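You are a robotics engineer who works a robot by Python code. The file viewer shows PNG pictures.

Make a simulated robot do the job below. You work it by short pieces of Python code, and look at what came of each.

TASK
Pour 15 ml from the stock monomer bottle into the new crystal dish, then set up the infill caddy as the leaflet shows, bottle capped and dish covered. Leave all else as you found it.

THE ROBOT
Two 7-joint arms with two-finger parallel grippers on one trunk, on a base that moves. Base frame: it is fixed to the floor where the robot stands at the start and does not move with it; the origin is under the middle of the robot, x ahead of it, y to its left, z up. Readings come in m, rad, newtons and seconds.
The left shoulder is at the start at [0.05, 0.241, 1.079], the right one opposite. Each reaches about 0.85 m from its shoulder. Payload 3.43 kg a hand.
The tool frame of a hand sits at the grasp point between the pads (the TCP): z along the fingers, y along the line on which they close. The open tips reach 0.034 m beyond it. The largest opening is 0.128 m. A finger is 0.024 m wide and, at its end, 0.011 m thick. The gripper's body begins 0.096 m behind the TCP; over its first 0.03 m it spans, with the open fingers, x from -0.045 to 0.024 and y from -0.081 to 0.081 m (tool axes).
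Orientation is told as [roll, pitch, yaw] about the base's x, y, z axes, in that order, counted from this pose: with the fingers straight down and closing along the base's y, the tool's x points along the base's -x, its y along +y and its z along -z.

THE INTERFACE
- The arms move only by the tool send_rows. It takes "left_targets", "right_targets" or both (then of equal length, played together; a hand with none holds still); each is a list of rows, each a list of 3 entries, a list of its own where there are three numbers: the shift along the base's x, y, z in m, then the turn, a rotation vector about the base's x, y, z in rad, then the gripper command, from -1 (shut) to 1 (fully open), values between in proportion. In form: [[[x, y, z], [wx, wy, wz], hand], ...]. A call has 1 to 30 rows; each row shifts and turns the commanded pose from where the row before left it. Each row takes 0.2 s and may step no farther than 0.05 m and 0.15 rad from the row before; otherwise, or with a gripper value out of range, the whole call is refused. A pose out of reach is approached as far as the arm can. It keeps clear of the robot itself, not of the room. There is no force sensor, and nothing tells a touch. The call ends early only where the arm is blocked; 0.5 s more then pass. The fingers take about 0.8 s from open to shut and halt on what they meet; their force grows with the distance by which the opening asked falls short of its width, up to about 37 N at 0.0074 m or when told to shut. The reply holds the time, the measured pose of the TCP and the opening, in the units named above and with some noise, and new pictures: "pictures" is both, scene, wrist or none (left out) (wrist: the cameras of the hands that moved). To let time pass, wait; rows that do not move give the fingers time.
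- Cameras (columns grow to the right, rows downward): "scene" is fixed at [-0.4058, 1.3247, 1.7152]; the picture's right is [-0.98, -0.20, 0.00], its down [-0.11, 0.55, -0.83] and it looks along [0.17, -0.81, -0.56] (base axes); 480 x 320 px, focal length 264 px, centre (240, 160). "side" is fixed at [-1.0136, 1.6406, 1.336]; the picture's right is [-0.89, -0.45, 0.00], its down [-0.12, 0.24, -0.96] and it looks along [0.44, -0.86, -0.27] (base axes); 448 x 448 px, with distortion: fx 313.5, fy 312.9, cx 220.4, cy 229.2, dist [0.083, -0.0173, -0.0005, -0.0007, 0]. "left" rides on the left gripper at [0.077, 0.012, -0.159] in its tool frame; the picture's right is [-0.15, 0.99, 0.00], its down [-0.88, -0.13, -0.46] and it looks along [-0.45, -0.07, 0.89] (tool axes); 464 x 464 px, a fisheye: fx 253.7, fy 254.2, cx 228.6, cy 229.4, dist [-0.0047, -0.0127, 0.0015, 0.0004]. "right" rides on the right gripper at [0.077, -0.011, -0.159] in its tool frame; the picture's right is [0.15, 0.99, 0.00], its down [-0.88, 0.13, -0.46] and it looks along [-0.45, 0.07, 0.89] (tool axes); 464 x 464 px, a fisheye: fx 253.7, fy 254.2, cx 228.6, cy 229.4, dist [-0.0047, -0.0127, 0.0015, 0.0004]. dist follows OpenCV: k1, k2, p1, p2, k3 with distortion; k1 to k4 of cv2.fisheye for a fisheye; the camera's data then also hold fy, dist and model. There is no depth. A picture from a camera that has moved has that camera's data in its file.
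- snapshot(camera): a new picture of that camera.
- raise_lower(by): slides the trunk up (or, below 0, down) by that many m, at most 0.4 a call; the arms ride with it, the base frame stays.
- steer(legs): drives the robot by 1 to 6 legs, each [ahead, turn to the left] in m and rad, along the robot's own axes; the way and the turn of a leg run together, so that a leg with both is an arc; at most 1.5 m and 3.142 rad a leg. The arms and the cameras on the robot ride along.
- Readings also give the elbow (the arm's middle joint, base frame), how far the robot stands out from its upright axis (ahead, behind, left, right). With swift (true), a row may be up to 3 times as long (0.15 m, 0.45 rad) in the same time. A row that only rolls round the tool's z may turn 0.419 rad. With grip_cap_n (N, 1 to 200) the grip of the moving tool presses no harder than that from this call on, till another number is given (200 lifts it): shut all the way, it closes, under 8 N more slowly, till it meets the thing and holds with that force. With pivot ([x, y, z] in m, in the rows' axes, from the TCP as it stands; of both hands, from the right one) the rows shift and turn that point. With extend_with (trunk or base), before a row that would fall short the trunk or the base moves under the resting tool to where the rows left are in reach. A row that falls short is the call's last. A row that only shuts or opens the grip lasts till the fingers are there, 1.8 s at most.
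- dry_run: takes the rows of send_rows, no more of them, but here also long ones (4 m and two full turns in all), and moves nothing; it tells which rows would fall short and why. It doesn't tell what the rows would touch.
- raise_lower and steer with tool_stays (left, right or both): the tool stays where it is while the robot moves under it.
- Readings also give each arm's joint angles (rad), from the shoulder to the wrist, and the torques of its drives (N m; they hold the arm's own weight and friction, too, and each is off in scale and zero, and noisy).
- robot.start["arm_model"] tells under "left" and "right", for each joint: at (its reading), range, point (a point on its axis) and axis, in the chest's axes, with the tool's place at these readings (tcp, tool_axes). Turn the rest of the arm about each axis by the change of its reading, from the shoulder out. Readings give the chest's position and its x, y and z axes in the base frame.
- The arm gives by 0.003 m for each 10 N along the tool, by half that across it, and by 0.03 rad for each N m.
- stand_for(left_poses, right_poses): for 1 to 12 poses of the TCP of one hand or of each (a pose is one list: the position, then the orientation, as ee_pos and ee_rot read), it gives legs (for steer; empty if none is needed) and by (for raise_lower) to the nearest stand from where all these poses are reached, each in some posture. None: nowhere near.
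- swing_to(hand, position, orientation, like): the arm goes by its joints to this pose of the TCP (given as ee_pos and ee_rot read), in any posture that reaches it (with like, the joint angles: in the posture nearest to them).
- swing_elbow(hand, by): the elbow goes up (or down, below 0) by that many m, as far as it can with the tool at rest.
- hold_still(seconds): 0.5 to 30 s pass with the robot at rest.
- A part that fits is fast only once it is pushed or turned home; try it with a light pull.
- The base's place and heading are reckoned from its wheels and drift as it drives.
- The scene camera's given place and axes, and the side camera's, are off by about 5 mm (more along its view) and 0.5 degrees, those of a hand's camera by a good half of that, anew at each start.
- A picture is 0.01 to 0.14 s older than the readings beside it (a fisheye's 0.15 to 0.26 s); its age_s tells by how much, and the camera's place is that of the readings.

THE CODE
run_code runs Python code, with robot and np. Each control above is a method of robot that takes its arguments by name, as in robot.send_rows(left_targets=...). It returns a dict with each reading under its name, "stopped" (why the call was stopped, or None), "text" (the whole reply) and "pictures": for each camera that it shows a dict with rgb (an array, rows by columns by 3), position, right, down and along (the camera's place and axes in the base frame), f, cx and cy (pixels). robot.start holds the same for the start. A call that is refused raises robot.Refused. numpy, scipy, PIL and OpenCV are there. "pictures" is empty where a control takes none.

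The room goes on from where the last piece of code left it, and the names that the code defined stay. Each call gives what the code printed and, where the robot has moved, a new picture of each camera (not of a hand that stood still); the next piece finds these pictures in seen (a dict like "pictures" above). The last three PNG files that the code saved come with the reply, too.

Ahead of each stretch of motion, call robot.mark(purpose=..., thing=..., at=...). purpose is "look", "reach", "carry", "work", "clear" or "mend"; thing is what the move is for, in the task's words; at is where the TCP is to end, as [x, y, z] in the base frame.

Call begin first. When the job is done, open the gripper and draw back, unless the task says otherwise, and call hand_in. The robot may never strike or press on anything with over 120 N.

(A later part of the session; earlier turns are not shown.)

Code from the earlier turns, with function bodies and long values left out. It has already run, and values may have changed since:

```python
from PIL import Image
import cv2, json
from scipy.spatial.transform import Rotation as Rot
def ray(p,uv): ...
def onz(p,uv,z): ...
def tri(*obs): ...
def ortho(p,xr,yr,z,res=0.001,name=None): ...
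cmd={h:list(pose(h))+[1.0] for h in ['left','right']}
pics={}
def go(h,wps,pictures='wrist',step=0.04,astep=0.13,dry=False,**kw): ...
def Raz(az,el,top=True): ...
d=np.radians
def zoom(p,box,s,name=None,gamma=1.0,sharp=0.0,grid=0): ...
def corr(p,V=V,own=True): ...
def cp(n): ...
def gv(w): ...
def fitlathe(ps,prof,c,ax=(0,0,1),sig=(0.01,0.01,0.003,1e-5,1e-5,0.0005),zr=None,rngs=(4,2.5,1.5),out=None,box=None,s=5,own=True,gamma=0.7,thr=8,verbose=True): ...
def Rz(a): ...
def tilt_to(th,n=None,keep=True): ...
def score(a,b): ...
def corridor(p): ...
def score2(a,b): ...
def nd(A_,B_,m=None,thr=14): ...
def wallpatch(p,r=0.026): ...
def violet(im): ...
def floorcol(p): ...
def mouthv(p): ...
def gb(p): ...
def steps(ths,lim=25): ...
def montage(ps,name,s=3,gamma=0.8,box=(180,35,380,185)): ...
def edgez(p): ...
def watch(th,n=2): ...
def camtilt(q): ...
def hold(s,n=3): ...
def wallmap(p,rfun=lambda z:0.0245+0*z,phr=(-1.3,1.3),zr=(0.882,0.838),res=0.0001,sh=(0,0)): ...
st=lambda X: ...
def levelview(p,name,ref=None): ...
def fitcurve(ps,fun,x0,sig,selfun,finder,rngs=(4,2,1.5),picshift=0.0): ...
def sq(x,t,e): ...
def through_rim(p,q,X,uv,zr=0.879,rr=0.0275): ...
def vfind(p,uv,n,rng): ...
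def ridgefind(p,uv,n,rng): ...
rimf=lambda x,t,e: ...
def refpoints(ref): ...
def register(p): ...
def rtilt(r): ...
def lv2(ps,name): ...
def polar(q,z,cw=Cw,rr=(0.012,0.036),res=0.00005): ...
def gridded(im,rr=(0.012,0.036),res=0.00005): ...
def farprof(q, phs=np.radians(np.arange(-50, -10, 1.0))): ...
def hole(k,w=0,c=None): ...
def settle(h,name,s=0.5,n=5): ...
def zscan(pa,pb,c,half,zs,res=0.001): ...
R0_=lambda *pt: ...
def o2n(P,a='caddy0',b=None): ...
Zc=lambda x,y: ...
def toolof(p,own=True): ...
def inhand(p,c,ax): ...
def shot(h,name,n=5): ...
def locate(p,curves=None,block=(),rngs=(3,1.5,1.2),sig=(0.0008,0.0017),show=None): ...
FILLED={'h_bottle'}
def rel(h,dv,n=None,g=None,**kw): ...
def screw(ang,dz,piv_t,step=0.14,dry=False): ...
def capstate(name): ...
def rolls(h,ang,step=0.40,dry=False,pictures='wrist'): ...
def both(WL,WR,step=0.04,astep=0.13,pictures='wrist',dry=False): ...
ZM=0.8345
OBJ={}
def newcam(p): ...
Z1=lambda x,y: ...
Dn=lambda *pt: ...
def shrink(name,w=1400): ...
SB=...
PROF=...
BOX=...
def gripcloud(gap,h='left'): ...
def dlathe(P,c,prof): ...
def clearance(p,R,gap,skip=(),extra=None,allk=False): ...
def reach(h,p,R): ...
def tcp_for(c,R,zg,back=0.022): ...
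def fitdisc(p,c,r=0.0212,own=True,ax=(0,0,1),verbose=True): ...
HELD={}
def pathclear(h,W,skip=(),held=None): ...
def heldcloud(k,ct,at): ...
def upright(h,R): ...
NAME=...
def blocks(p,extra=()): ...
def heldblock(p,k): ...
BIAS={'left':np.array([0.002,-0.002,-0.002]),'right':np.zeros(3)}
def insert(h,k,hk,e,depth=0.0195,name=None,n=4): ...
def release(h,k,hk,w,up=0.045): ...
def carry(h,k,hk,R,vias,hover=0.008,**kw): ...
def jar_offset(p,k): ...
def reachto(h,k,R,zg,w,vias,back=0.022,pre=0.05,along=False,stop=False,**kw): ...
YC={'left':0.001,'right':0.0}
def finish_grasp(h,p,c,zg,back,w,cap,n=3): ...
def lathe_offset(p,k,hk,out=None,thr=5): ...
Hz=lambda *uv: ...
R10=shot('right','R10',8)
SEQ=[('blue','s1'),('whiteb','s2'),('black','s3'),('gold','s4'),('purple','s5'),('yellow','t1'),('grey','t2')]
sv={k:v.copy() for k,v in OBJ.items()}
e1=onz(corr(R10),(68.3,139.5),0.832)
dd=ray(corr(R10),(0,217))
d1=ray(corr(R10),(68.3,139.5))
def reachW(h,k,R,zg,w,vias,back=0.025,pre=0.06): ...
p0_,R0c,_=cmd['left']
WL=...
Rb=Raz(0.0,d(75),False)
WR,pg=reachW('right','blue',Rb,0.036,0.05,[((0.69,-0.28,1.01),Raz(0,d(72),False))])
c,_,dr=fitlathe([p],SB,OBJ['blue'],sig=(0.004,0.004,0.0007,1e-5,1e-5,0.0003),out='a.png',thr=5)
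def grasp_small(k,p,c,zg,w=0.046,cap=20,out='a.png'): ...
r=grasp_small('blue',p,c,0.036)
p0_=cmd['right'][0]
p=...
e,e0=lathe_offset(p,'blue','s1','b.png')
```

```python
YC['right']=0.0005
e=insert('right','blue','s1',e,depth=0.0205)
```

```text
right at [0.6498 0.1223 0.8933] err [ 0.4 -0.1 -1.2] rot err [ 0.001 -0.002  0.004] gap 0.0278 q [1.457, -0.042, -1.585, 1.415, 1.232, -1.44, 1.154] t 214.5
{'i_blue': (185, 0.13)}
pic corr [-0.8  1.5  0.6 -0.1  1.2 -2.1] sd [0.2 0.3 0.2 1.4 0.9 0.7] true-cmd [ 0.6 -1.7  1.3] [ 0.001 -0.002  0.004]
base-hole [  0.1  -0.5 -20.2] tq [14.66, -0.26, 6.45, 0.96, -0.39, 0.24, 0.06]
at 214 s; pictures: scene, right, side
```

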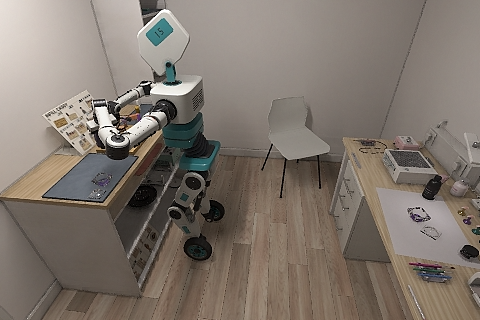

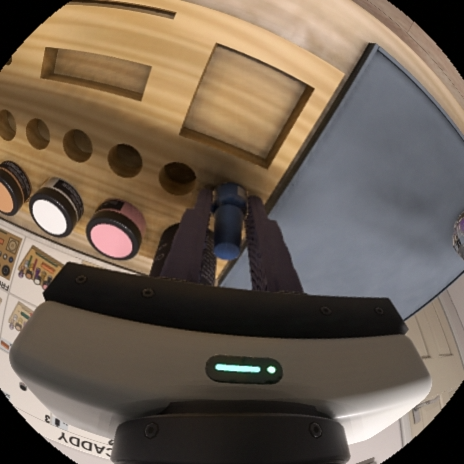

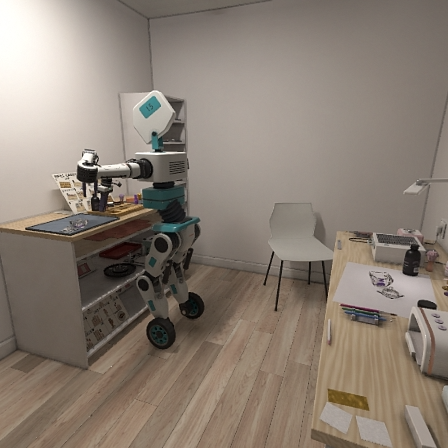

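```python
def fetch(k,az,vias,zg,w=0.05,pre=0.06,cap=20,el=75,**kw):
    R=Raz(az,d(el),False)
    reachto('right',k,R,zg,w,vias,back=0.025,pre=pre,stop=True,astep=0.14,step=0.045,**kw)
    p=settle('right','p_'+k)
    c,_,dr=fitlathe([p],PROF[k],OBJ[k]+(p['tcp']-p['cmd'][0]-BIAS['right'])*[0.5,0.5,0],sig=(0.003,0.003,0.0007,1e-5,1e-5,0.0003),thr=4,rngs=(3,2,1.5))
    print('off',((p['tcp']-p['cmd'][0])*1000).round(1),((c-OBJ[k])*1000).round(1)); assert np.linalg.norm(c-OBJ[k])<0.005
    r=grasp_small(k,p,c,zg,w=w-0.004,cap=cap)
    assert 0.026<r['right_finger_gap']<0.034
    return cmd['right'][0].copy(),R
def pair(out='c.png'):
    ims=[np.array(Image.open(n)) for n in ('a.png','b.png')]; hh=max(i.shape[0] for i in ims)
    import os; os.remove('a.png'); os.remove('b.png')
    im=Image.fromarray(np.hstack([np.pad(i,((0,hh-i.shape[0]),(0,4),(0,0))) for i in ims])); im.resize((int(im.width*0.7),int(im.height*0.7)),Image.LANCZOS).save(out)
release('right','blue','s1',0.043,up=0.07)
p0_,Rk=fetch('whiteb',-0.7,[((0.63,0.02,0.985),Raz(0.25,d(75),False),0.045),((0.70,-0.25,0.995),Raz(-0.2,d(75),False))],0.036,pre=0.07)
p=carry('right','whiteb','s2',Raz(1.2,d(75),False),[(p0_+[0,0,0.07],Rk),((0.72,-0.35,0.99),Raz(-0.1,d(75),False)),((0.63,-0.16,0.985),Raz(0.6,d(75),False)),((0.645,0.02,0.955),None)],astep=0.14,step=0.045)
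e,e0=lathe_offset(p,'whiteb','s2','b.png'); pair()
```

```text
right at [0.6498 0.122  0.9666] err [ 0.4 -0.4  2.1] rot err [ 0.001 -0.002  0.004] gap 0.0429 q [1.564, -0.044, -1.487, 1.422, 1.325, -1.546, 1.136] t 215.7
[(15, 'blue'), (41, 'duster'), (22, 'whiteb'), (10, 'whiteb')] every row is in reach
right at [ 0.8367 -0.4814  0.965 ] err [ 2.  -1.3  0.8] rot err [ 0.002 -0.004 -0.001] gap 0.0499 q [1.546, 0.75, -1.377, 0.749, 1.257, -1.478, 0.717] t 219.4
lathe c [ 0.8399 -0.4845  0.8339] ax [-0. -0.  1.] dr 0.21 sd mm [0.3 0.2 0.6 0.  0.  0.1] n 114 med px 0.16
off [ 2.2 -1.5  0.3] [-0.   0.4 -0.6]
right at [ 0.8326 -0.4805  0.8951] err [ 0.1 -1.3  0.7] rot err [ 0.001 -0.005 -0.003] gap 0.0477 q [1.405, 0.768, -1.361, 0.785, 1.241, -1.356, 0.759] t 221.0
right grip 0.0278 None [0.8336, -0.4794, 0.8962] t 223.3
lathe c [ 0.8394 -0.4852  0.8348] ax [-0.017  0.007  1.   ] dr 0.17 sd mm [0.3 0.2 0.5 3.2 4.  0.1] n 59 med px 0.21
(array([0.0075, 0.001 , 0.0596]), array([-0.2464, -0.0026, -0.9692])) 0.0278
[(20, 'yellow'), (23, 'yellow'), (11, 'purple'), (49, 'pink'), (18, 'blue'), (18, 'blue')] every row is in reach
right at [0.6576 0.0673 0.9257] err [ 1.  -2.7  1.1] rot err [ 0.002 -0.004  0.002] gap 0.0278 q [1.475, 0.211, -1.482, 1.546, 1.431, -1.388, 0.155] t 227.8
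{'h_whiteb': (183, 0.17)}
pic corr [-0.8 -0.4 -0.3 -0.6  0.5 -1. ] sd [0.3 0.3 0.2 1.2 1.1 1. ] true-cmd [ 1.7 -2.3  0.9] [ 0.002 -0.004  0.004]
lathe c [0.6607 0.075  0.8659] ax [-0.01  0.    1.  ] dr 0.36 sd mm [0.1 0.2 0.3 3.9 2.1 0.1] n 58 med px 0.14
pred [ 1.5 -1.6  8.4] seen [ 1.9 -1.7  8.5] [-0.01  0.    1.  ]
at 228 s; pictures: scene, right, side, c.png
```

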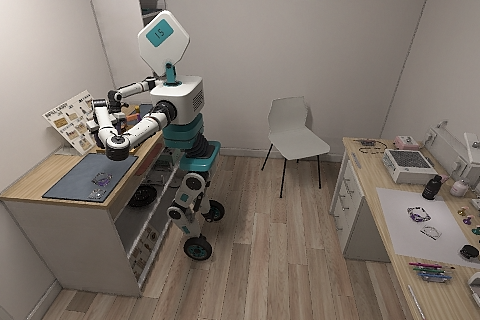

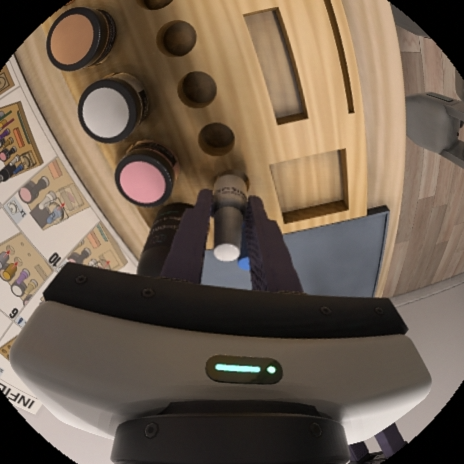

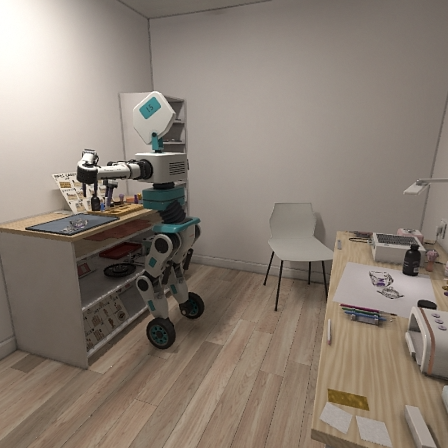

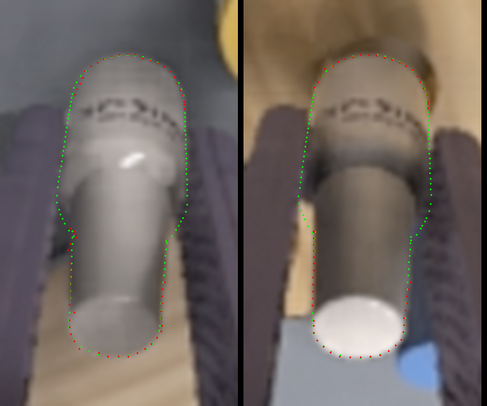

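```python
SB[7:]=[(0.0085,0.080),(0.0073,0.081),(0,0.081)]
e=insert('right','whiteb','s2',(e+e0)/2,depth=0.0205)
assert e[2]<-0.017
release('right','whiteb','s2',0.043,up=0.07)
p0_,Rk=fetch('black',-0.95,[((0.63,-0.10,0.99),Raz(0.6,d(75),False),0.045),((0.64,-0.33,0.995),Raz(-0.2,d(75),False))],0.036,pre=0.07)
p=carry('right','black','s3',Raz(1.15,d(75),False),[(p0_+[0,0,0.07],Rk),((0.625,-0.36,0.985),Raz(-0.2,d(75),False)),((0.615,-0.17,0.975),Raz(0.6,d(75),False)),((0.65,-0.02,0.955),None)],astep=0.14,step=0.045)
e,e0=lathe_offset(p,'black','s3','b.png',thr=4); pair()
```

```text
right at [0.6557 0.0703 0.896 ] err [ 0.9 -1.3  0.4] rot err [ 0.002 -0.004  0.002] gap 0.0278 q [1.426, 0.206, -1.513, 1.545, 1.382, -1.347, 0.162] t 229.9
{'i_whiteb': (167, 0.21)}
pic corr [-1.9 -0.1 -0.3 -0.4  1.1 -1.7] sd [0.2 0.2 0.1 1.1 1.1 0.9] true-cmd [ 0.5 -1.9  1.3] [ 0.002 -0.006  0.003]
base-hole [ -1.2   0.4 -20.1] tq [15.23, 0.14, 6.92, 1.48, -0.08, 0.32, 0.07]
right at [0.6535 0.0725 0.9662] err [-1.3  0.9  0.6] rot err [0.001 0.002 0.001] gap 0.0432 q [1.525, 0.192, -1.417, 1.538, 1.478, -1.466, 0.164] t 231.2
[(22, 'whiteb'), (51, 'purple'), (22, 'black'), (11, 'black')] every row is in reach
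right at [ 0.6471 -0.5191  0.9659] err [-1.4  1.   1.9] rot err [-0.001 -0.002 -0.004] gap 0.0501 q [1.428, 1.415, -1.316, 1.689, 1.312, -1.599, 1.234] t 235.1
lathe c [ 0.6543 -0.5269  0.8354] ax [ 0. -0.  1.] dr -0.14 sd mm [0.3 0.3 0.6 0.  0.  0.1] n 104 med px 0.37
off [-0.8  0.3  2. ] [ 1.1 -0.2  0.9]
right at [ 0.6521 -0.5222  0.8916] err [ 1.1  0.1 -1.1] rot err [-0.005  0.002 -0.001] gap 0.0479 q [1.293, 1.396, -1.401, 1.658, 1.258, -1.393, 1.276] t 236.7
right grip 0.0278 None [0.6522, -0.5223, 0.8917] t 238.2
lathe c [ 0.6547 -0.5263  0.8349] ax [0.    0.009 1.   ] dr 0.16 sd mm [0.2 0.3 0.5 4.3 3.4 0.1] n 50 med px 0.23
(array([0.0102, 0.0004, 0.0553]), array([-0.2552,  0.0037, -0.9669])) 0.0278
[(22, 'grey'), (24, 'grey'), (45, 'purple'), (51, 'white'), (15, 'whiteb'), (14, 'whiteb')] every row is in reach
right at [0.6621 0.0277 0.9212] err [1.1 0.6 0.4] rot err [ 0.005 -0.004 -0.   ] gap 0.0278 q [1.408, 0.339, -1.415, 1.644, 1.384, -1.421, 0.164] t 242.9
{'h_black': (188, 0.21)}
pic corr [-1.2  0.5  0.5 -0.3 -1.3 -1. ] sd [0.3 0.2 0.2 1.1 1.1 0.9] true-cmd [ 1.2 -1.5  0.6] [ 0.005 -0.002  0.003]
lathe c [0.6631 0.0299 0.8655] ax [0.004 0.001 1.   ] dr 0.21 sd mm [0.2 0.2 0.3 4.3 2.6 0.1] n 52 med px 0.29
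pred [0.3 0.3 7.9] seen [-0.1  0.   8. ] [0.004 0.001 1.   ]
at 243 s; pictures: scene, right, side, c.png
```

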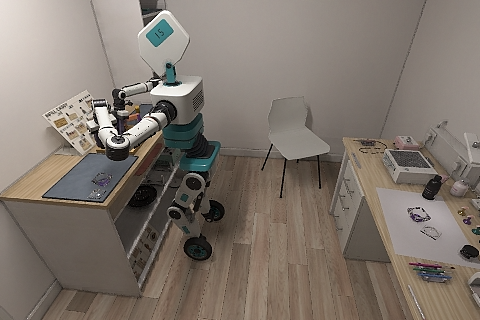

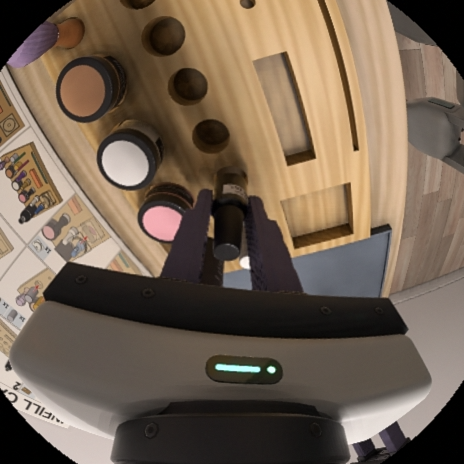

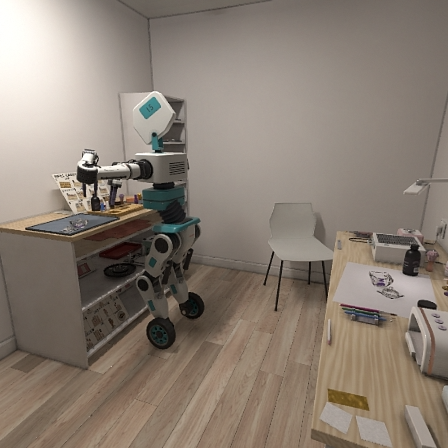

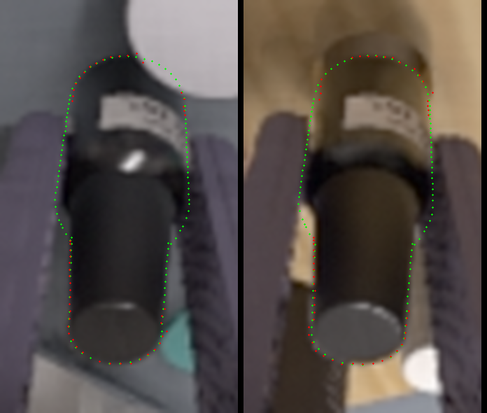

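```python
import inspect
e=insert('right','black','s3',(e+e0)/2,depth=0.0205); assert e[2]<-0.017; release('right','black','s3',0.043,up=0.07)
print(BOX); print(OBJ)
```

```text
right at [0.6609 0.0253 0.8938] err [ 0.  -1.7  1.5] rot err [ 0.007 -0.006  0.002] gap 0.0278 q [1.354, 0.344, -1.45, 1.641, 1.332, -1.365, 0.157] t 244.8
{'i_black': (176, 0.26)}
pic corr [-1.4  0.5 -1.  -0.6  0.9 -1.1] sd [0.2 0.2 0.1 1.  1.  0.9] true-cmd [ 0.7 -2.   3. ] [ 0.008 -0.007  0.003]
base-hole [  0.   -0.3 -18.1] tq [13.81, 0.9, 5.49, 1.64, -0.13, -0.05, 0.1]
right at [0.6596 0.027  0.9627] err [-1.3 -0.   0.4] rot err [0.003 0.002 0.003] gap 0.0431 q [1.457, 0.33, -1.363, 1.644, 1.436, -1.491, 0.171] t 246.1
{'buffer': ([0.787, -0.311, 0.851], [0.047, 0.013, 0.017], 0.88), 'dish': (array([0.5242, 0.4226, 0.8572]), [0.036, 0.036, 0.023], 0.02), 'lid': (array([0.4991, 0.5085, 0.8502]), [0.035, 0.035, 0.02], 0.1), 'rest': ([0.6, -0.335, 0.843], [0.055, 0.09, 0.013], 0.095), 'shelf': (array([ 0.9581, -0.7951,  1.2   ]), [0.2, 0.2, 0.8], 0.095)}
{'purple': array([ 0.6888, -0.2419,  0.8345]), 'yellow': array([ 0.8172, -0.4298,  0.8345]), 'gold': array([ 0.6192, -0.5855,  0.8345]), 'grey': array([ 0.633 , -0.4772,  0.8345]), 'bottle': array([0.7233, 0.116 , 0.8364]), 'pink': array([0.7305, 0.0412, 0.8374]), 'white': array([ 0.7368, -0.0274,  0.8374]), 'orange': array([ 0.7434, -0.096 ,  0.8374]), 'duster': array([ 0.749 , -0.1548,  0.8374]), 'blue': array([0.6543, 0.1234, 0.8374]), 'whiteb': array([0.6588, 0.0766, 0.8374]), 'black': array([0.6632, 0.0299, 0.8374])}
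at 246 s; pictures: scene, right, side
```

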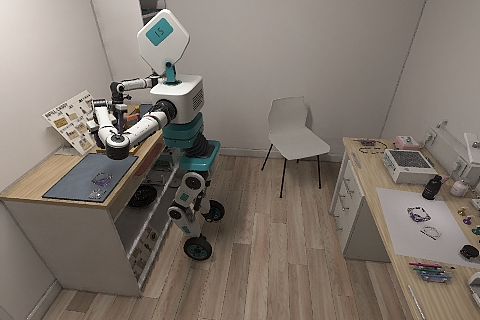

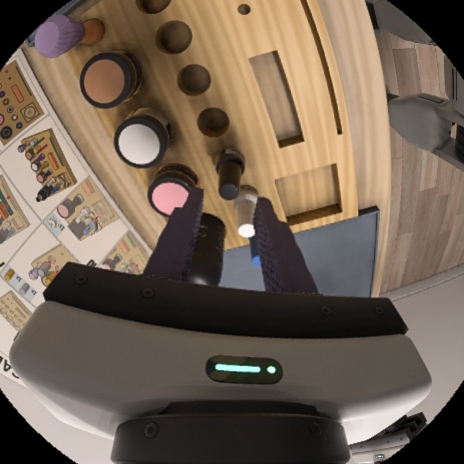

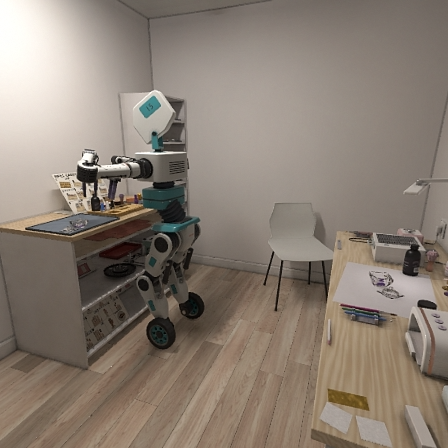

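```python
p0_,Rk=fetch('gold',-0.9,[((0.63,-0.10,0.99),Raz(0.6,d(75),False),0.045),((0.62,-0.33,0.995),Raz(-0.2,d(75),False))],0.036,pre=0.07)
p=carry('right','gold','s4',Raz(1.2,d(75),False),[(p0_+[0,0,0.07],Rk),((0.615,-0.36,0.985),Raz(-0.2,d(75),False)),((0.615,-0.19,0.975),Raz(0.6,d(75),False)),((0.655,-0.05,0.955),None)],astep=0.14,step=0.045)
e,e0=lathe_offset(p,'gold','s4','b.png',thr=4); pair()
```

```text
[(19, 'black'), (56, 'purple'), (21, 'gold'), (11, 'gold')] every row is in reach
right at [ 0.614  -0.5804  0.962 ] err [-0.1 -1.4 -2. ] rot err [ 0.006  0.001 -0.001] gap 0.0498 q [1.314, 1.562, -1.218, 1.641, 1.361, -1.527, 1.004] t 249.7
lathe c [ 0.62   -0.5864  0.8348] ax [0. 0. 1.] dr 0.39 sd mm [0.3 0.3 0.6 0.  0.  0.1] n 104 med px 0.23
off [-1.  -2.4 -2.1] [ 0.8 -0.9  0.3]
right at [ 0.6162 -0.5808  0.8966] err [-0.4 -1.5 -0.2] rot err [ 0.004 -0.004 -0.   ] gap 0.048 q [1.196, 1.552, -1.299, 1.632, 1.333, -1.326, 1.049] t 251.5
right grip 0.028 None [0.6162, -0.5807, 0.8966] t 253.0
lathe c [ 0.6208 -0.5867  0.8351] ax [ 0.006 -0.001  1.   ] dr 0.27 sd mm [0.2 0.2 0.5 3.8 3.5 0.1] n 61 med px 0.15
(array([0.0108, 0.0005, 0.0602]), array([-0.2656,  0.0102, -0.964 ])) 0.028
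[(33, 'mat'), (26, 'grey'), (48, 'purple'), (47, 'white'), (17, 'black'), (16, 'black')] every row is in reach
right at [ 0.6659 -0.0214  0.9243] err [ 0.4 -0.4 -1.5] rot err [0.002 0.005 0.005] gap 0.028 q [1.391, 0.476, -1.374, 1.703, 1.433, -1.435, 0.028] t 257.4
{'h_gold': (210, 0.26)}
pic corr [-1.5  0.5  0.5 -0.1 -1.4 -2.3] sd [0.3 0.2 0.2 1.  1.  0.9] true-cmd [ 1.5 -0.7 -1.2] [0.002 0.002 0.005]
lathe c [ 0.6676 -0.0161  0.8637] ax [0.01  0.004 1.   ] dr 0.33 sd mm [0.2 0.3 0.3 4.7 3.  0.1] n 53 med px 0.26
pred [0.3 0.9 6.2] seen [-0.   0.7  6.3] [0.01  0.004 1.   ]
at 258 s; pictures: scene, right, side, c.png
```

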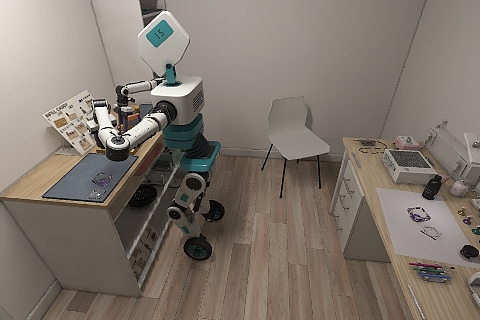

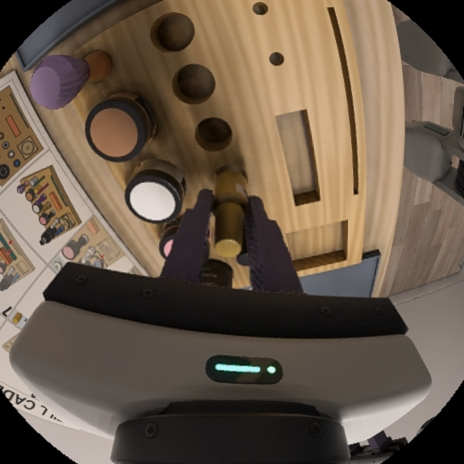

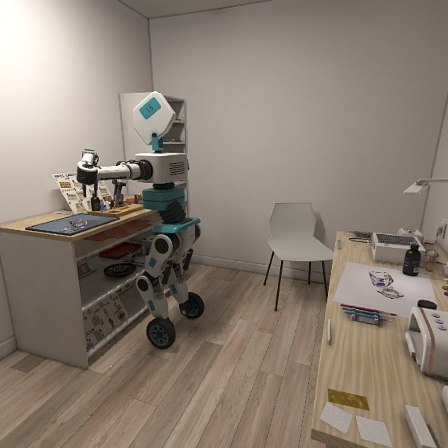

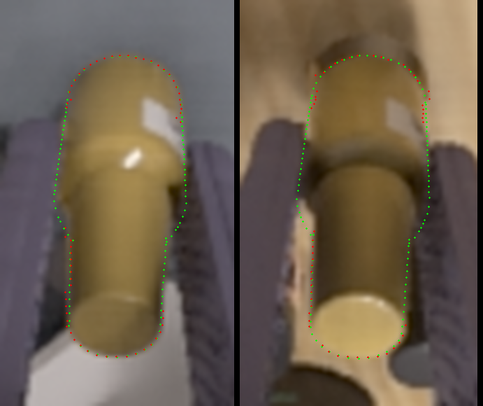

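```python
e=insert('right','gold','s4',(e+e0)/2,depth=0.0205); assert e[2]<-0.017; release('right','gold','s4',0.043,up=0.07)
p0_,Rk=fetch('purple',0.2,[((0.665,-0.13,0.975),Raz(0.7,d(75),False),0.047)],0.036,pre=0.07)
p=carry('right','purple','s5',Raz(1.2,d(75),False),[(p0_+[0,0,0.06],Rk),((0.668,-0.15,0.96),Raz(0.7,d(75),False))],astep=0.14,step=0.045)
e,e0=lathe_offset(p,'purple','s5','b.png',thr=4); pair()
```

```text
right at [ 0.6664 -0.0209  0.8979] err [ 1.   0.9 -1.1] rot err [0.006 0.    0.004] gap 0.028 q [1.342, 0.487, -1.395, 1.709, 1.386, -1.389, 0.021] t 259.5
{'i_gold': (199, 0.24)}
pic corr [-0.9  1.7 -2.1 -0.9  0.7 -2.2] sd [0.2 0.2 0.1 1.  1.  0.9] true-cmd [ 1.1 -1.2  1.2] [ 0.006 -0.001  0.005]
base-hole [ -0.1  -0.2 -18.2] tq [13.71, 1.81, 5.64, 2.13, 0.22, -0.38, 0.12]
right at [ 0.6653 -0.0212  0.9678] err [-0.1  0.6 -1.2] rot err [0.006 0.    0.004] gap 0.043 q [1.457, 0.478, -1.33, 1.712, 1.496, -1.496, 0.042] t 260.6
[(22, 'gold'), (15, 'purple'), (9, 'purple')] every row is in reach
right at [ 0.6818 -0.2424  0.9651] err [ 0.6 -0.3  0.2] rot err [0.001 0.002 0.001] gap 0.0531 q [1.405, 1.0, -1.283, 1.936, 1.363, -1.548, 0.735] t 262.9
lathe c [ 0.6897 -0.2422  0.8348] ax [ 0. -0.  1.] dr 0.19 sd mm [0.3 0.1 0.6 0.  0.  0.1] n 110 med px 0.27
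off [ 1.7 -1.2 -1.9] [ 0.8 -0.3  0.3]
right at [ 0.682  -0.2433  0.8956] err [ 0.3 -0.5 -1. ] rot err [ 0.001 -0.     0.   ] gap 0.0469 q [1.295, 1.012, -1.37, 1.93, 1.246, -1.396, 0.745] t 264.7
right grip 0.0281 None [0.682, -0.2431, 0.8957] t 266.5
lathe c [ 0.6898 -0.2422  0.8352] ax [0.001 0.006 1.   ] dr 0.37 sd mm [0.3 0.2 0.5 2.6 4.7 0.1] n 55 med px 0.13
(array([0.0081, 0.0005, 0.06  ]), array([-0.2634,  0.0049, -0.9647])) 0.0281
[(28, 'rest'), (35, 'duster'), (18, 'gold'), (17, 'gold')] every row is in reach
right at [ 0.6709 -0.0691  0.9237] err [ 2.2  1.  -2. ] rot err [-0.    -0.001  0.002] gap 0.0281 q [1.388, 0.614, -1.375, 1.766, 1.456, -1.417, -0.044] t 269.1
{'h_purple': (198, 0.26)}
pic corr [-1.8  0.3  0.1  0.5 -0.6 -2.5] sd [0.3 0.3 0.2 1.  1.1 1. ] true-cmd [ 2.  -0.4 -2. ] [ 0.    -0.005  0.002]
lathe c [ 0.6728 -0.0628  0.8638] ax [0.    0.006 1.   ] dr 0.37 sd mm [0.2 0.3 0.3 4.4 2.6 0.1] n 56 med px 0.24
pred [1.  0.7 6.3] seen [0.7 0.7 6.4] [0.    0.006 1.   ]
at 270 s; pictures: scene, right, side, c.png
```

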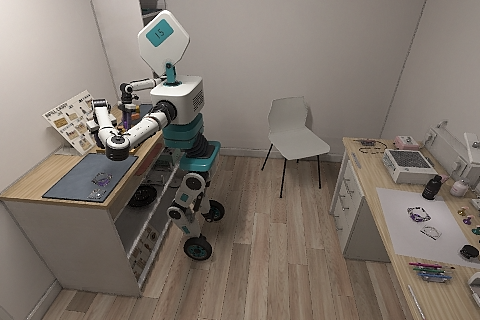

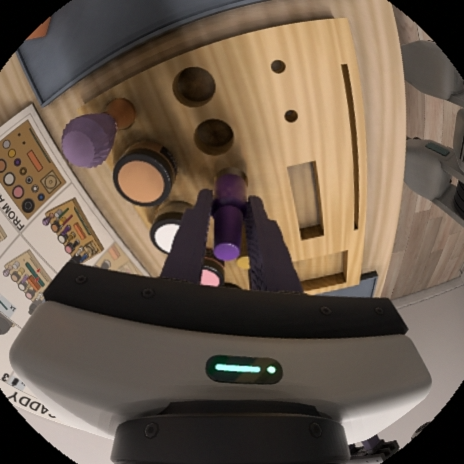

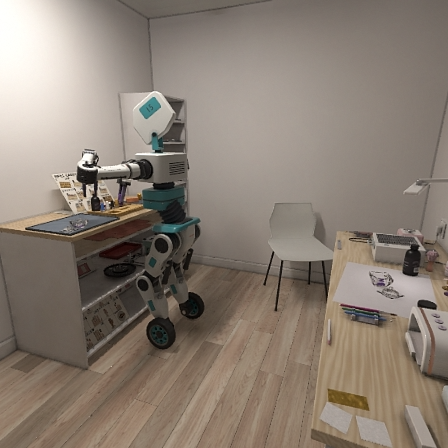

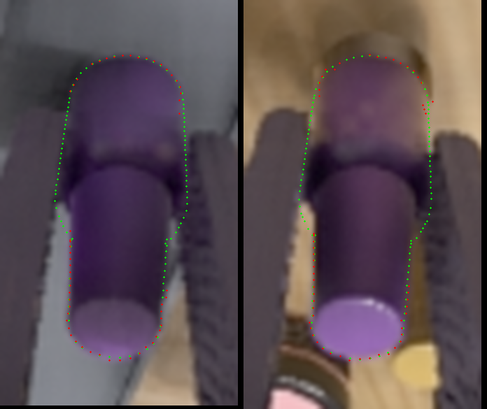

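```python
e=insert('right','purple','s5',(e+e0)/2,depth=0.0205); assert e[2]<-0.017; release('right','purple','s5',0.043,up=0.07)
print(PROF['yellow'],PROF['grey'],hole('t1'),hole('t2'))
p0_,Rk=fetch('yellow',-0.15,[((0.675,-0.17,0.98),Raz(0.7,d(75),False),0.047),((0.75,-0.34,0.98),Raz(0.1,d(75),False))],0.039,pre=0.07,w=0.054)
p=carry('right','yellow','t1',Raz(1.2,d(75),False),[(p0_+[0,0,0.06],Rk),((0.73,-0.32,0.975),Raz(0.3,d(75),False)),((0.675,-0.18,0.965),Raz(0.9,d(75),False))],astep=0.14,step=0.045)
e,e0=lathe_offset(p,'yellow','t1','b.png',thr=4); pair()
```

```text
right at [ 0.6697 -0.0697  0.8978] err [ 1.9  1.1 -1.1] rot err [ 0.001 -0.004  0.002] gap 0.0281 q [1.339, 0.621, -1.398, 1.766, 1.408, -1.375, -0.049] t 271.2
{'i_purple': (180, 0.28)}
pic corr [-1.1  1.  -0.4 -0.8 -1.2 -0.7] sd [0.3 0.2 0.2 1.1 1.1 1. ] true-cmd [ 1.7 -0.6 -1.2] [ 0.002 -0.004  0.001]
base-hole [ -0.2  -0.1 -19.7] tq [14.03, 0.69, 6.49, 1.37, -0.09, 0.35, 0.03]
right at [ 0.6678 -0.0714  0.9686] err [-0.  -0.6 -0.3] rot err [ 0.001 -0.004 -0.   ] gap 0.0429 q [1.449, 0.616, -1.312, 1.778, 1.52, -1.506, -0.028] t 272.5
[(0, 0), (0.015, 0), (0.0158, 0.001), (0.0158, 0.051), (0.015, 0.052), (0, 0.052)] [(0, 0), (0.015, 0), (0.0158, 0.001), (0.0158, 0.051), (0.015, 0.052), (0, 0.052)] [ 0.6765 -0.1104  0.8574] [ 0.681  -0.1571  0.8574]
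[(23, 'purple'), (44, 'duster'), (48, 'yellow'), (11, 'yellow')] every row is in reach
right at [ 0.8114 -0.4314  0.9669] err [ 2.3 -3.3 -1.9] rot err [ 0.001 -0.     0.005] gap 0.0539 q [1.484, 0.915, -1.306, 1.117, 1.344, -1.475, 0.356] t 275.4
lathe c [ 0.8187 -0.429   0.8349] ax [0. 0. 1.] dr 0.31 sd mm [0.4 0.1 0.7 0.  0.  0.1] n 94 med px 0.16
off [ 1.8 -2.  -1.7] [1.6 0.8 0.4]
right at [ 0.8111 -0.4296  0.8985] err [ 0.7 -3.1 -0.9] rot err [-0.    -0.002  0.006] gap 0.0518 q [1.351, 0.909, -1.309, 1.115, 1.318, -1.342, 0.37] t 277.1
right grip 0.0314 None [0.8111, -0.4298, 0.8985] t 278.7
lathe c [ 0.8188 -0.43    0.8351] ax [ 0.002 -0.001  1.   ] dr 0.29 sd mm [0.4 0.1 0.5 5.2 8.5 0.1] n 43 med px 0.12
(array([0.0097, 0.0008, 0.0636]), array([-0.2626, -0.0019, -0.9649])) 0.0314
[(35, 'mat'), (36, 'buffer'), (35, 'duster'), (17, 'purple'), (16, 'purple')] every row is in reach
right at [ 0.6749 -0.1179  0.9304] err [ 2.  -1.2 -0.1] rot err [ 0.002 -0.003  0.002] gap 0.0314 q [1.388, 0.747, -1.358, 1.801, 1.492, -1.417, -0.14] t 282.1
{'h_yellow': (152, 0.22)}
pic corr [-1.5  0.2 -0.6 -0.6 -0.1 -1.3] sd [0.3 0.3 0.2 1.2 1.2 1. ] true-cmd [ 2.  -2.3 -1.2] [ 0.002 -0.004  0.001]
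lathe c [ 0.6771 -0.1118  0.8654] ax [-0.002  0.003  1.   ] dr 0.36 sd mm [0.1 0.3 0.3 7.6 5.7 0.1] n 48 med px 0.2
pred [ 0.6 -1.4  7.9] seen [ 0.6 -1.4  8. ] [-0.002  0.003  1.   ]
at 283 s; pictures: scene, right, side, c.png
```

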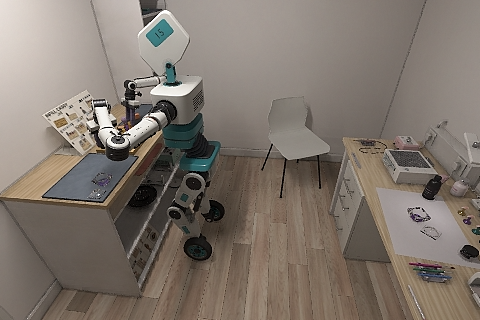

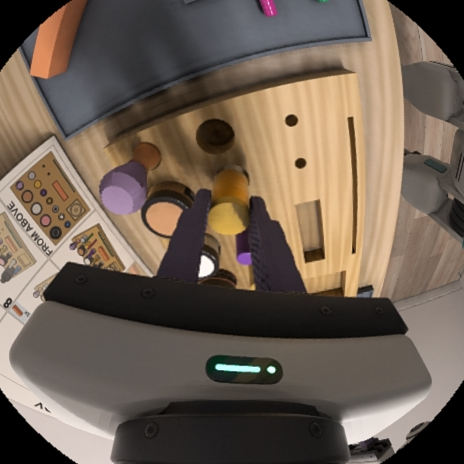

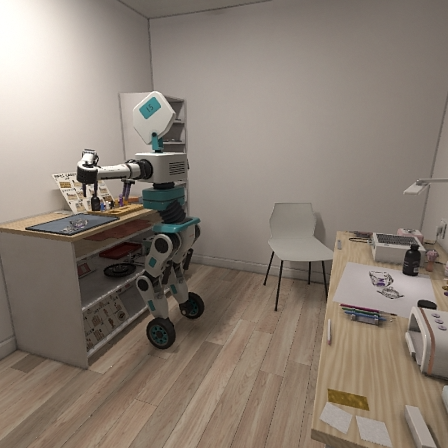

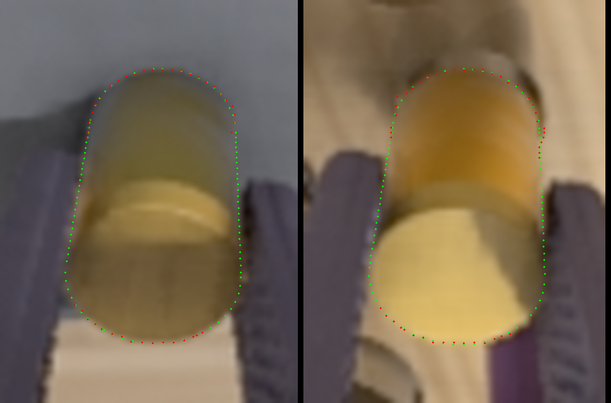

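```python
e=insert('right','yellow','t1',(e+e0)/2,depth=0.0205); assert e[2]<-0.017; release('right','yellow','t1',0.046,up=0.065)
p0_,Rk=fetch('grey',-0.2,[((0.645,-0.22,0.98),Raz(0.7,d(75),False),0.05),((0.63,-0.36,0.975),Raz(0.2,d(75),False))],0.039,pre=0.07,w=0.054)
p=carry('right','grey','t2',Raz(1.2,d(75),False),[(p0_+[0,0,0.055],Rk),((0.64,-0.36,0.96),Raz(0.3,d(75),False)),((0.665,-0.23,0.955),Raz(0.9,d(75),False))],astep=0.14,step=0.045)
e,e0=lathe_offset(p,'grey','t2','b.png',thr=4); pair()
```

```text
right at [ 0.673  -0.1165  0.9006] err [ 0.7 -1.2 -1.5] rot err [ 0.004 -0.004  0.001] gap 0.0314 q [1.335, 0.745, -1.379, 1.798, 1.443, -1.368, -0.145] t 284.1
{'i_yellow': (141, 0.26)}
pic corr [-1.3  2.4 -2.6 -1.   0.2 -1.3] sd [0.3 0.3 0.2 1.2 1.2 1. ] true-cmd [ 1.8 -1.7  1.3] [ 0.008 -0.006  0.   ]
base-hole [ -0.    0.9 -17.9] tq [13.39, 2.68, 6.16, 1.8, -0.02, -0.18, 0.07]
right at [ 0.6739 -0.1169  0.9661] err [ 1.6 -1.6 -1. ] rot err [ 0.004  0.003 -0.001] gap 0.0463 q [1.438, 0.735, -1.304, 1.792, 1.548, -1.499, -0.129] t 285.3
[(33, 'duster'), (83, 'grey'), (47, 'grey'), (10, 'grey')] every row is in reach
right at [ 0.6235 -0.477   0.9684] err [-1.4 -2.6 -0.4] rot err [0.005 0.002 0.001] gap 0.0534 q [1.285, 1.564, -1.18, 1.874, 1.47, -1.445, 0.543] t 288.1
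lathe c [ 0.6339 -0.4765  0.8347] ax [-0.  0.  1.] dr 0.28 sd mm [0.4 0.1 0.7 0.  0.  0.1] n 87 med px 0.13
off [-1.  -2.3 -1.2] [0.9 0.7 0.2]
right at [ 0.6285 -0.4741  0.8981] err [ 0.  -0.7 -0.7] rot err [0.001 0.003 0.003] gap 0.05 q [1.155, 1.545, -1.269, 1.864, 1.388, -1.243, 0.576] t 289.7
right grip 0.0311 None [0.6286, -0.4741, 0.8984] t 291.2
lathe c [ 0.6341 -0.4748  0.8353] ax [0.008 0.016 1.   ] dr 0.52 sd mm [0.4 0.1 0.5 5.1 8.8 0.1] n 40 med px 0.17
(array([0.01  , 0.0012, 0.0621]), array([-0.2617,  0.0188, -0.965 ])) 0.0311
[(27, 'rest'), (37, 'rest'), (37, 'rest'), (14, 'yellow'), (14, 'yellow')] every row is in reach
right at [ 0.6799 -0.1635  0.9271] err [ 0.9 -0.8 -2.1] rot err [ 0.004 -0.001 -0.001] gap 0.0311 q [1.288, 0.833, -1.22, 1.773, 1.501, -1.487, -0.271] t 294.7
{'h_grey': (112, 0.22)}
pic corr [-1.9  0.1  0.7 -0.2 -2.  -1. ] sd [0.4 0.4 0.4 1.3 1.2 1.2] true-cmd [ 1.8 -2.  -2.2] [ 0.004 -0.003 -0.002]
lathe c [ 0.681  -0.1577  0.8645] ax [ 0.022 -0.016  1.   ] dr 0.4 sd mm [0.1 0.3 0.3 7.7 5.9 0.1] n 40 med px 0.27
pred [ 0.2 -0.3  7.1] seen [ 0.  -0.6  7.1] [ 0.022 -0.016  1.   ]
at 295 s; pictures: scene, right, side, c.png
```

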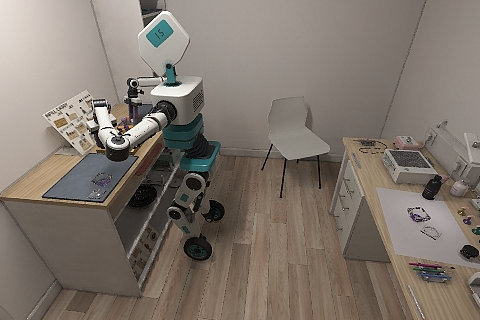

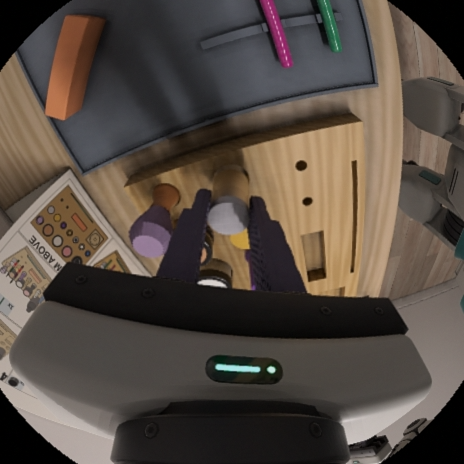

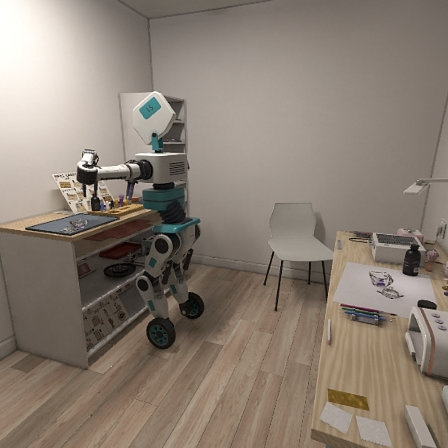

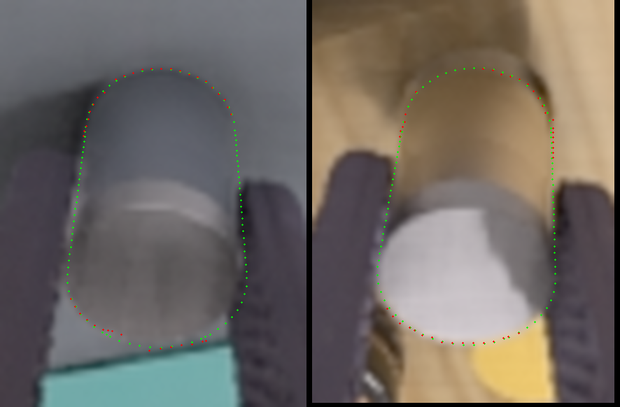

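```python
h='right'; p0,R0,_=cmd[h]; ct=HELD[h][0]
R1=Rot.from_rotvec(np.array([-0.016,-0.022,0])*0.7).as_matrix()@R0; em=(e+e0)/2
a=p0+R0@ct-R1@ct-np.r_[em[:2],em[2]-0.003]
r=go(h,[(a,R1,None,2),(a-[0,0,0.003+0.0205],None,None,4)])
p=shot(h,'i_grey',3); t,R=locate(p,block=blocks(p,heldblock(p,'grey'))); e2=t+R@ct-hole('t2'); print((e2*1000).round(1),r['right_joint torques'])
assert e2[2]<-0.017
release('right','grey','t2',0.046,up=0.065)
p=settle('right','after_grey')
print(list(pics.keys()))
ims=[pics[k]['rgb'] for k in ('p_gold','p_purple','p_yellow','p_grey','g_grey','after_grey')]
Image.fromarray(np.vstack([np.hstack(ims[:3]),np.hstack(ims[3:])])).save('c.png')
```

```text
right at [ 0.6787 -0.1615  0.9004] err [ 0.8  0.1 -1.3] rot err [ 0.003 -0.003  0.004] gap 0.0311 q [1.253, 0.834, -1.267, 1.785, 1.445, -1.422, -0.269] t 296.8
{'i_grey': (101, 0.2)}
pic corr [-0.6  1.2 -0.1 -0.9 -0.8  0.5] sd [0.3 0.4 0.4 1.4 1.2 1.1] true-cmd [ 2.  -1.3 -1.2] [ 0.004 -0.004  0.004]
[  0.3   0.9 -19.5] [13.31, 2.56, 6.68, 1.98, 0.01, 0.4, 0.02]
right at [ 0.6783 -0.162   0.9636] err [ 0.4 -0.4 -3.1] rot err [ 0.003 -0.003  0.004] gap 0.0464 q [1.356, 0.829, -1.199, 1.792, 1.536, -1.552, -0.243] t 298.1
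['caddy1', 'leaf1', 'L1', 'R1', 'L2', 'scene1', 'R0', 'L0', 'L3', 'L4', 'L5', 'P78', 'P84', 'P84b', 'L6', 'L7', 'L8', 'L9', 'R2', 'L10', 'L11', 'R3', 'L12', 'L13', 'L14', 'L15', 'L16', 'R4', 'R5', 'L17', 'R6', 'L18', 'L19', 'L20', 'R7', 'R8', 'L21', 'R9', 'L22', 'g_pink', 'h_pink', 'i_pink', 'g_white', 'h_white', 'i_white', 'g_orange', 'h_orange', 'i_orange', 'p_duster', 'g_duster', 'h_duster', 'i_duster', 'R10', 'p_blue', 'g_blue', 'h_blue', 'i_blue', 'p_whiteb', 'g_whiteb', 'h_whiteb', 'i_whiteb', 'p_black', 'g_black', 'h_black', 'i_black', 'p_gold', 'g_gold', 'h_gold', 'i_gold', 'p_purple', 'g_purple', 'h_purple', 'i_purple', 'p_yellow', 'g_yellow', 'h_yellow', 'i_yellow', 'p_grey', 'g_grey', 'h_grey', 'i_grey', 'after_grey']
at 299 s; pictures: scene, right, side, c.png
```

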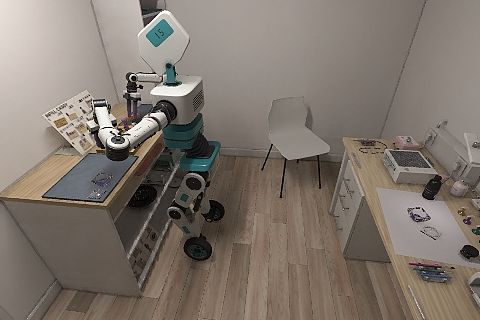

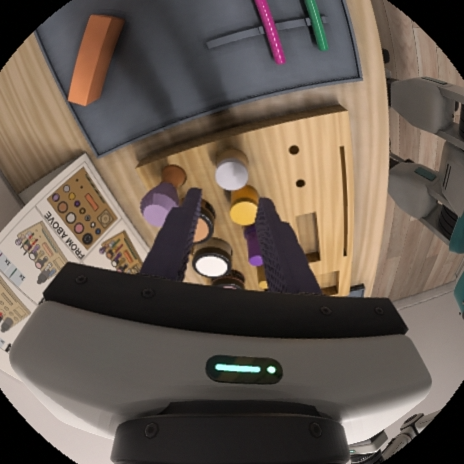

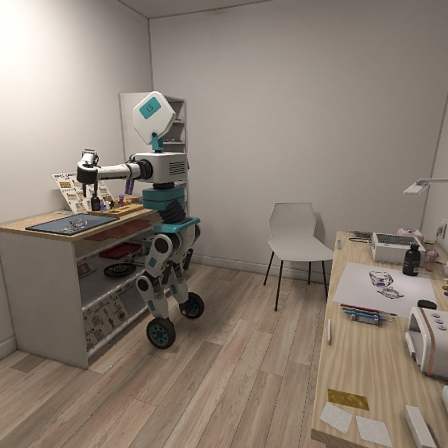

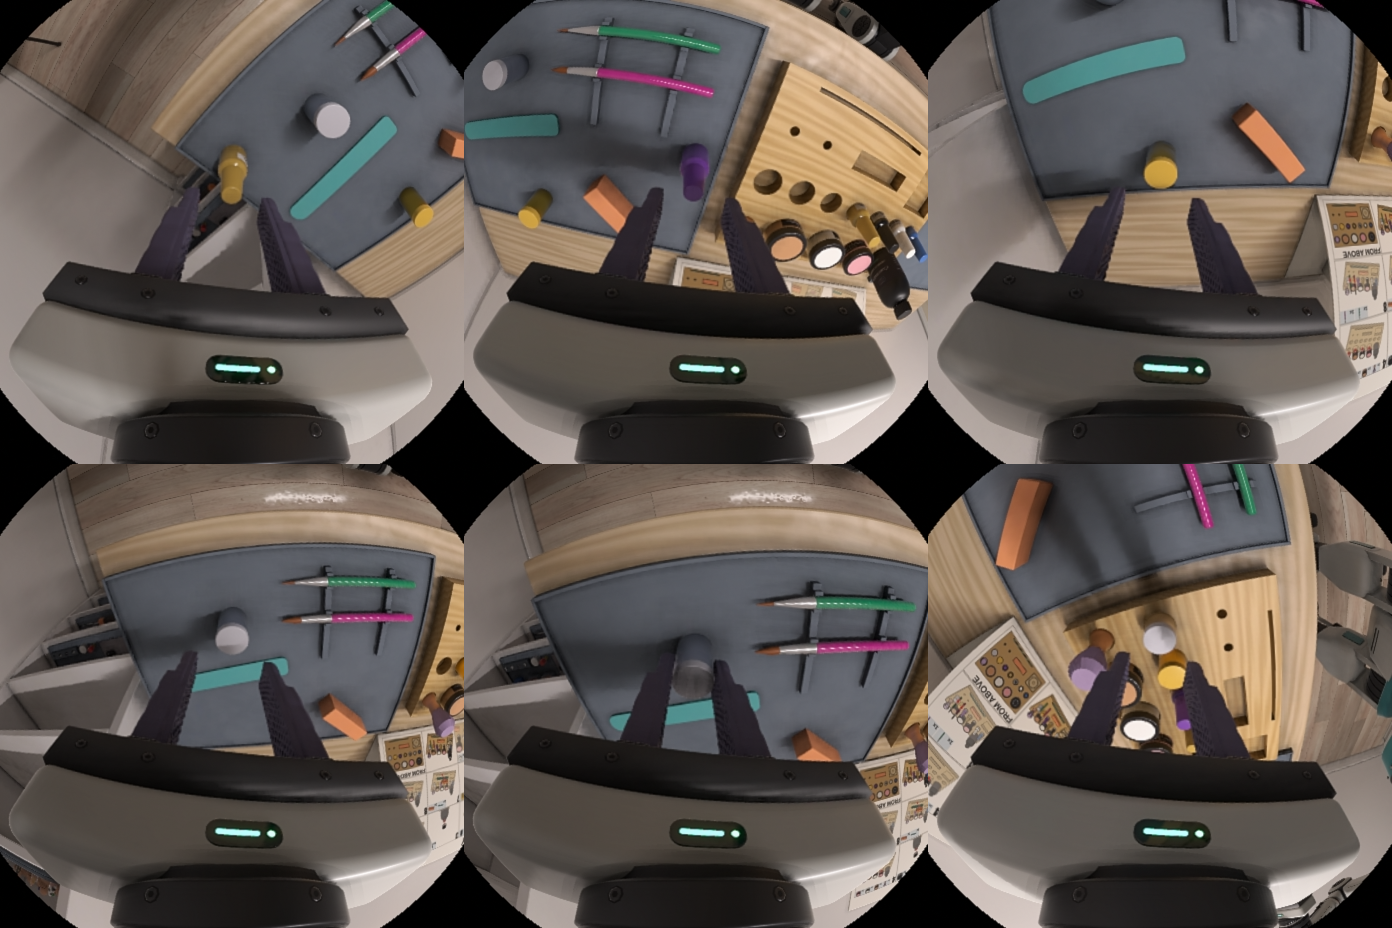

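```python
ims=[]
for k in ('p_yellow','p_gold','p_purple','g_yellow'):
    im=ortho(cp(k),(0.55,0.86),(-0.63,-0.22),0.838,res=0.0005); cv2.putText(im,k,(5,20),0,0.7,(255,255,0),2); ims.append(im)
Image.fromarray(np.vstack([np.hstack(ims[:2]),np.hstack(ims[2:])])).save('c.png')
zoom(pics['p_yellow'],(80,20,280,120),6,'a.png',sharp=0.5)
zoom(pics['g_yellow'],(20,0,464,200),3,'b.png',sharp=0.5)
```

```text
at 299 s; pictures: c.png, a.png, b.png
```

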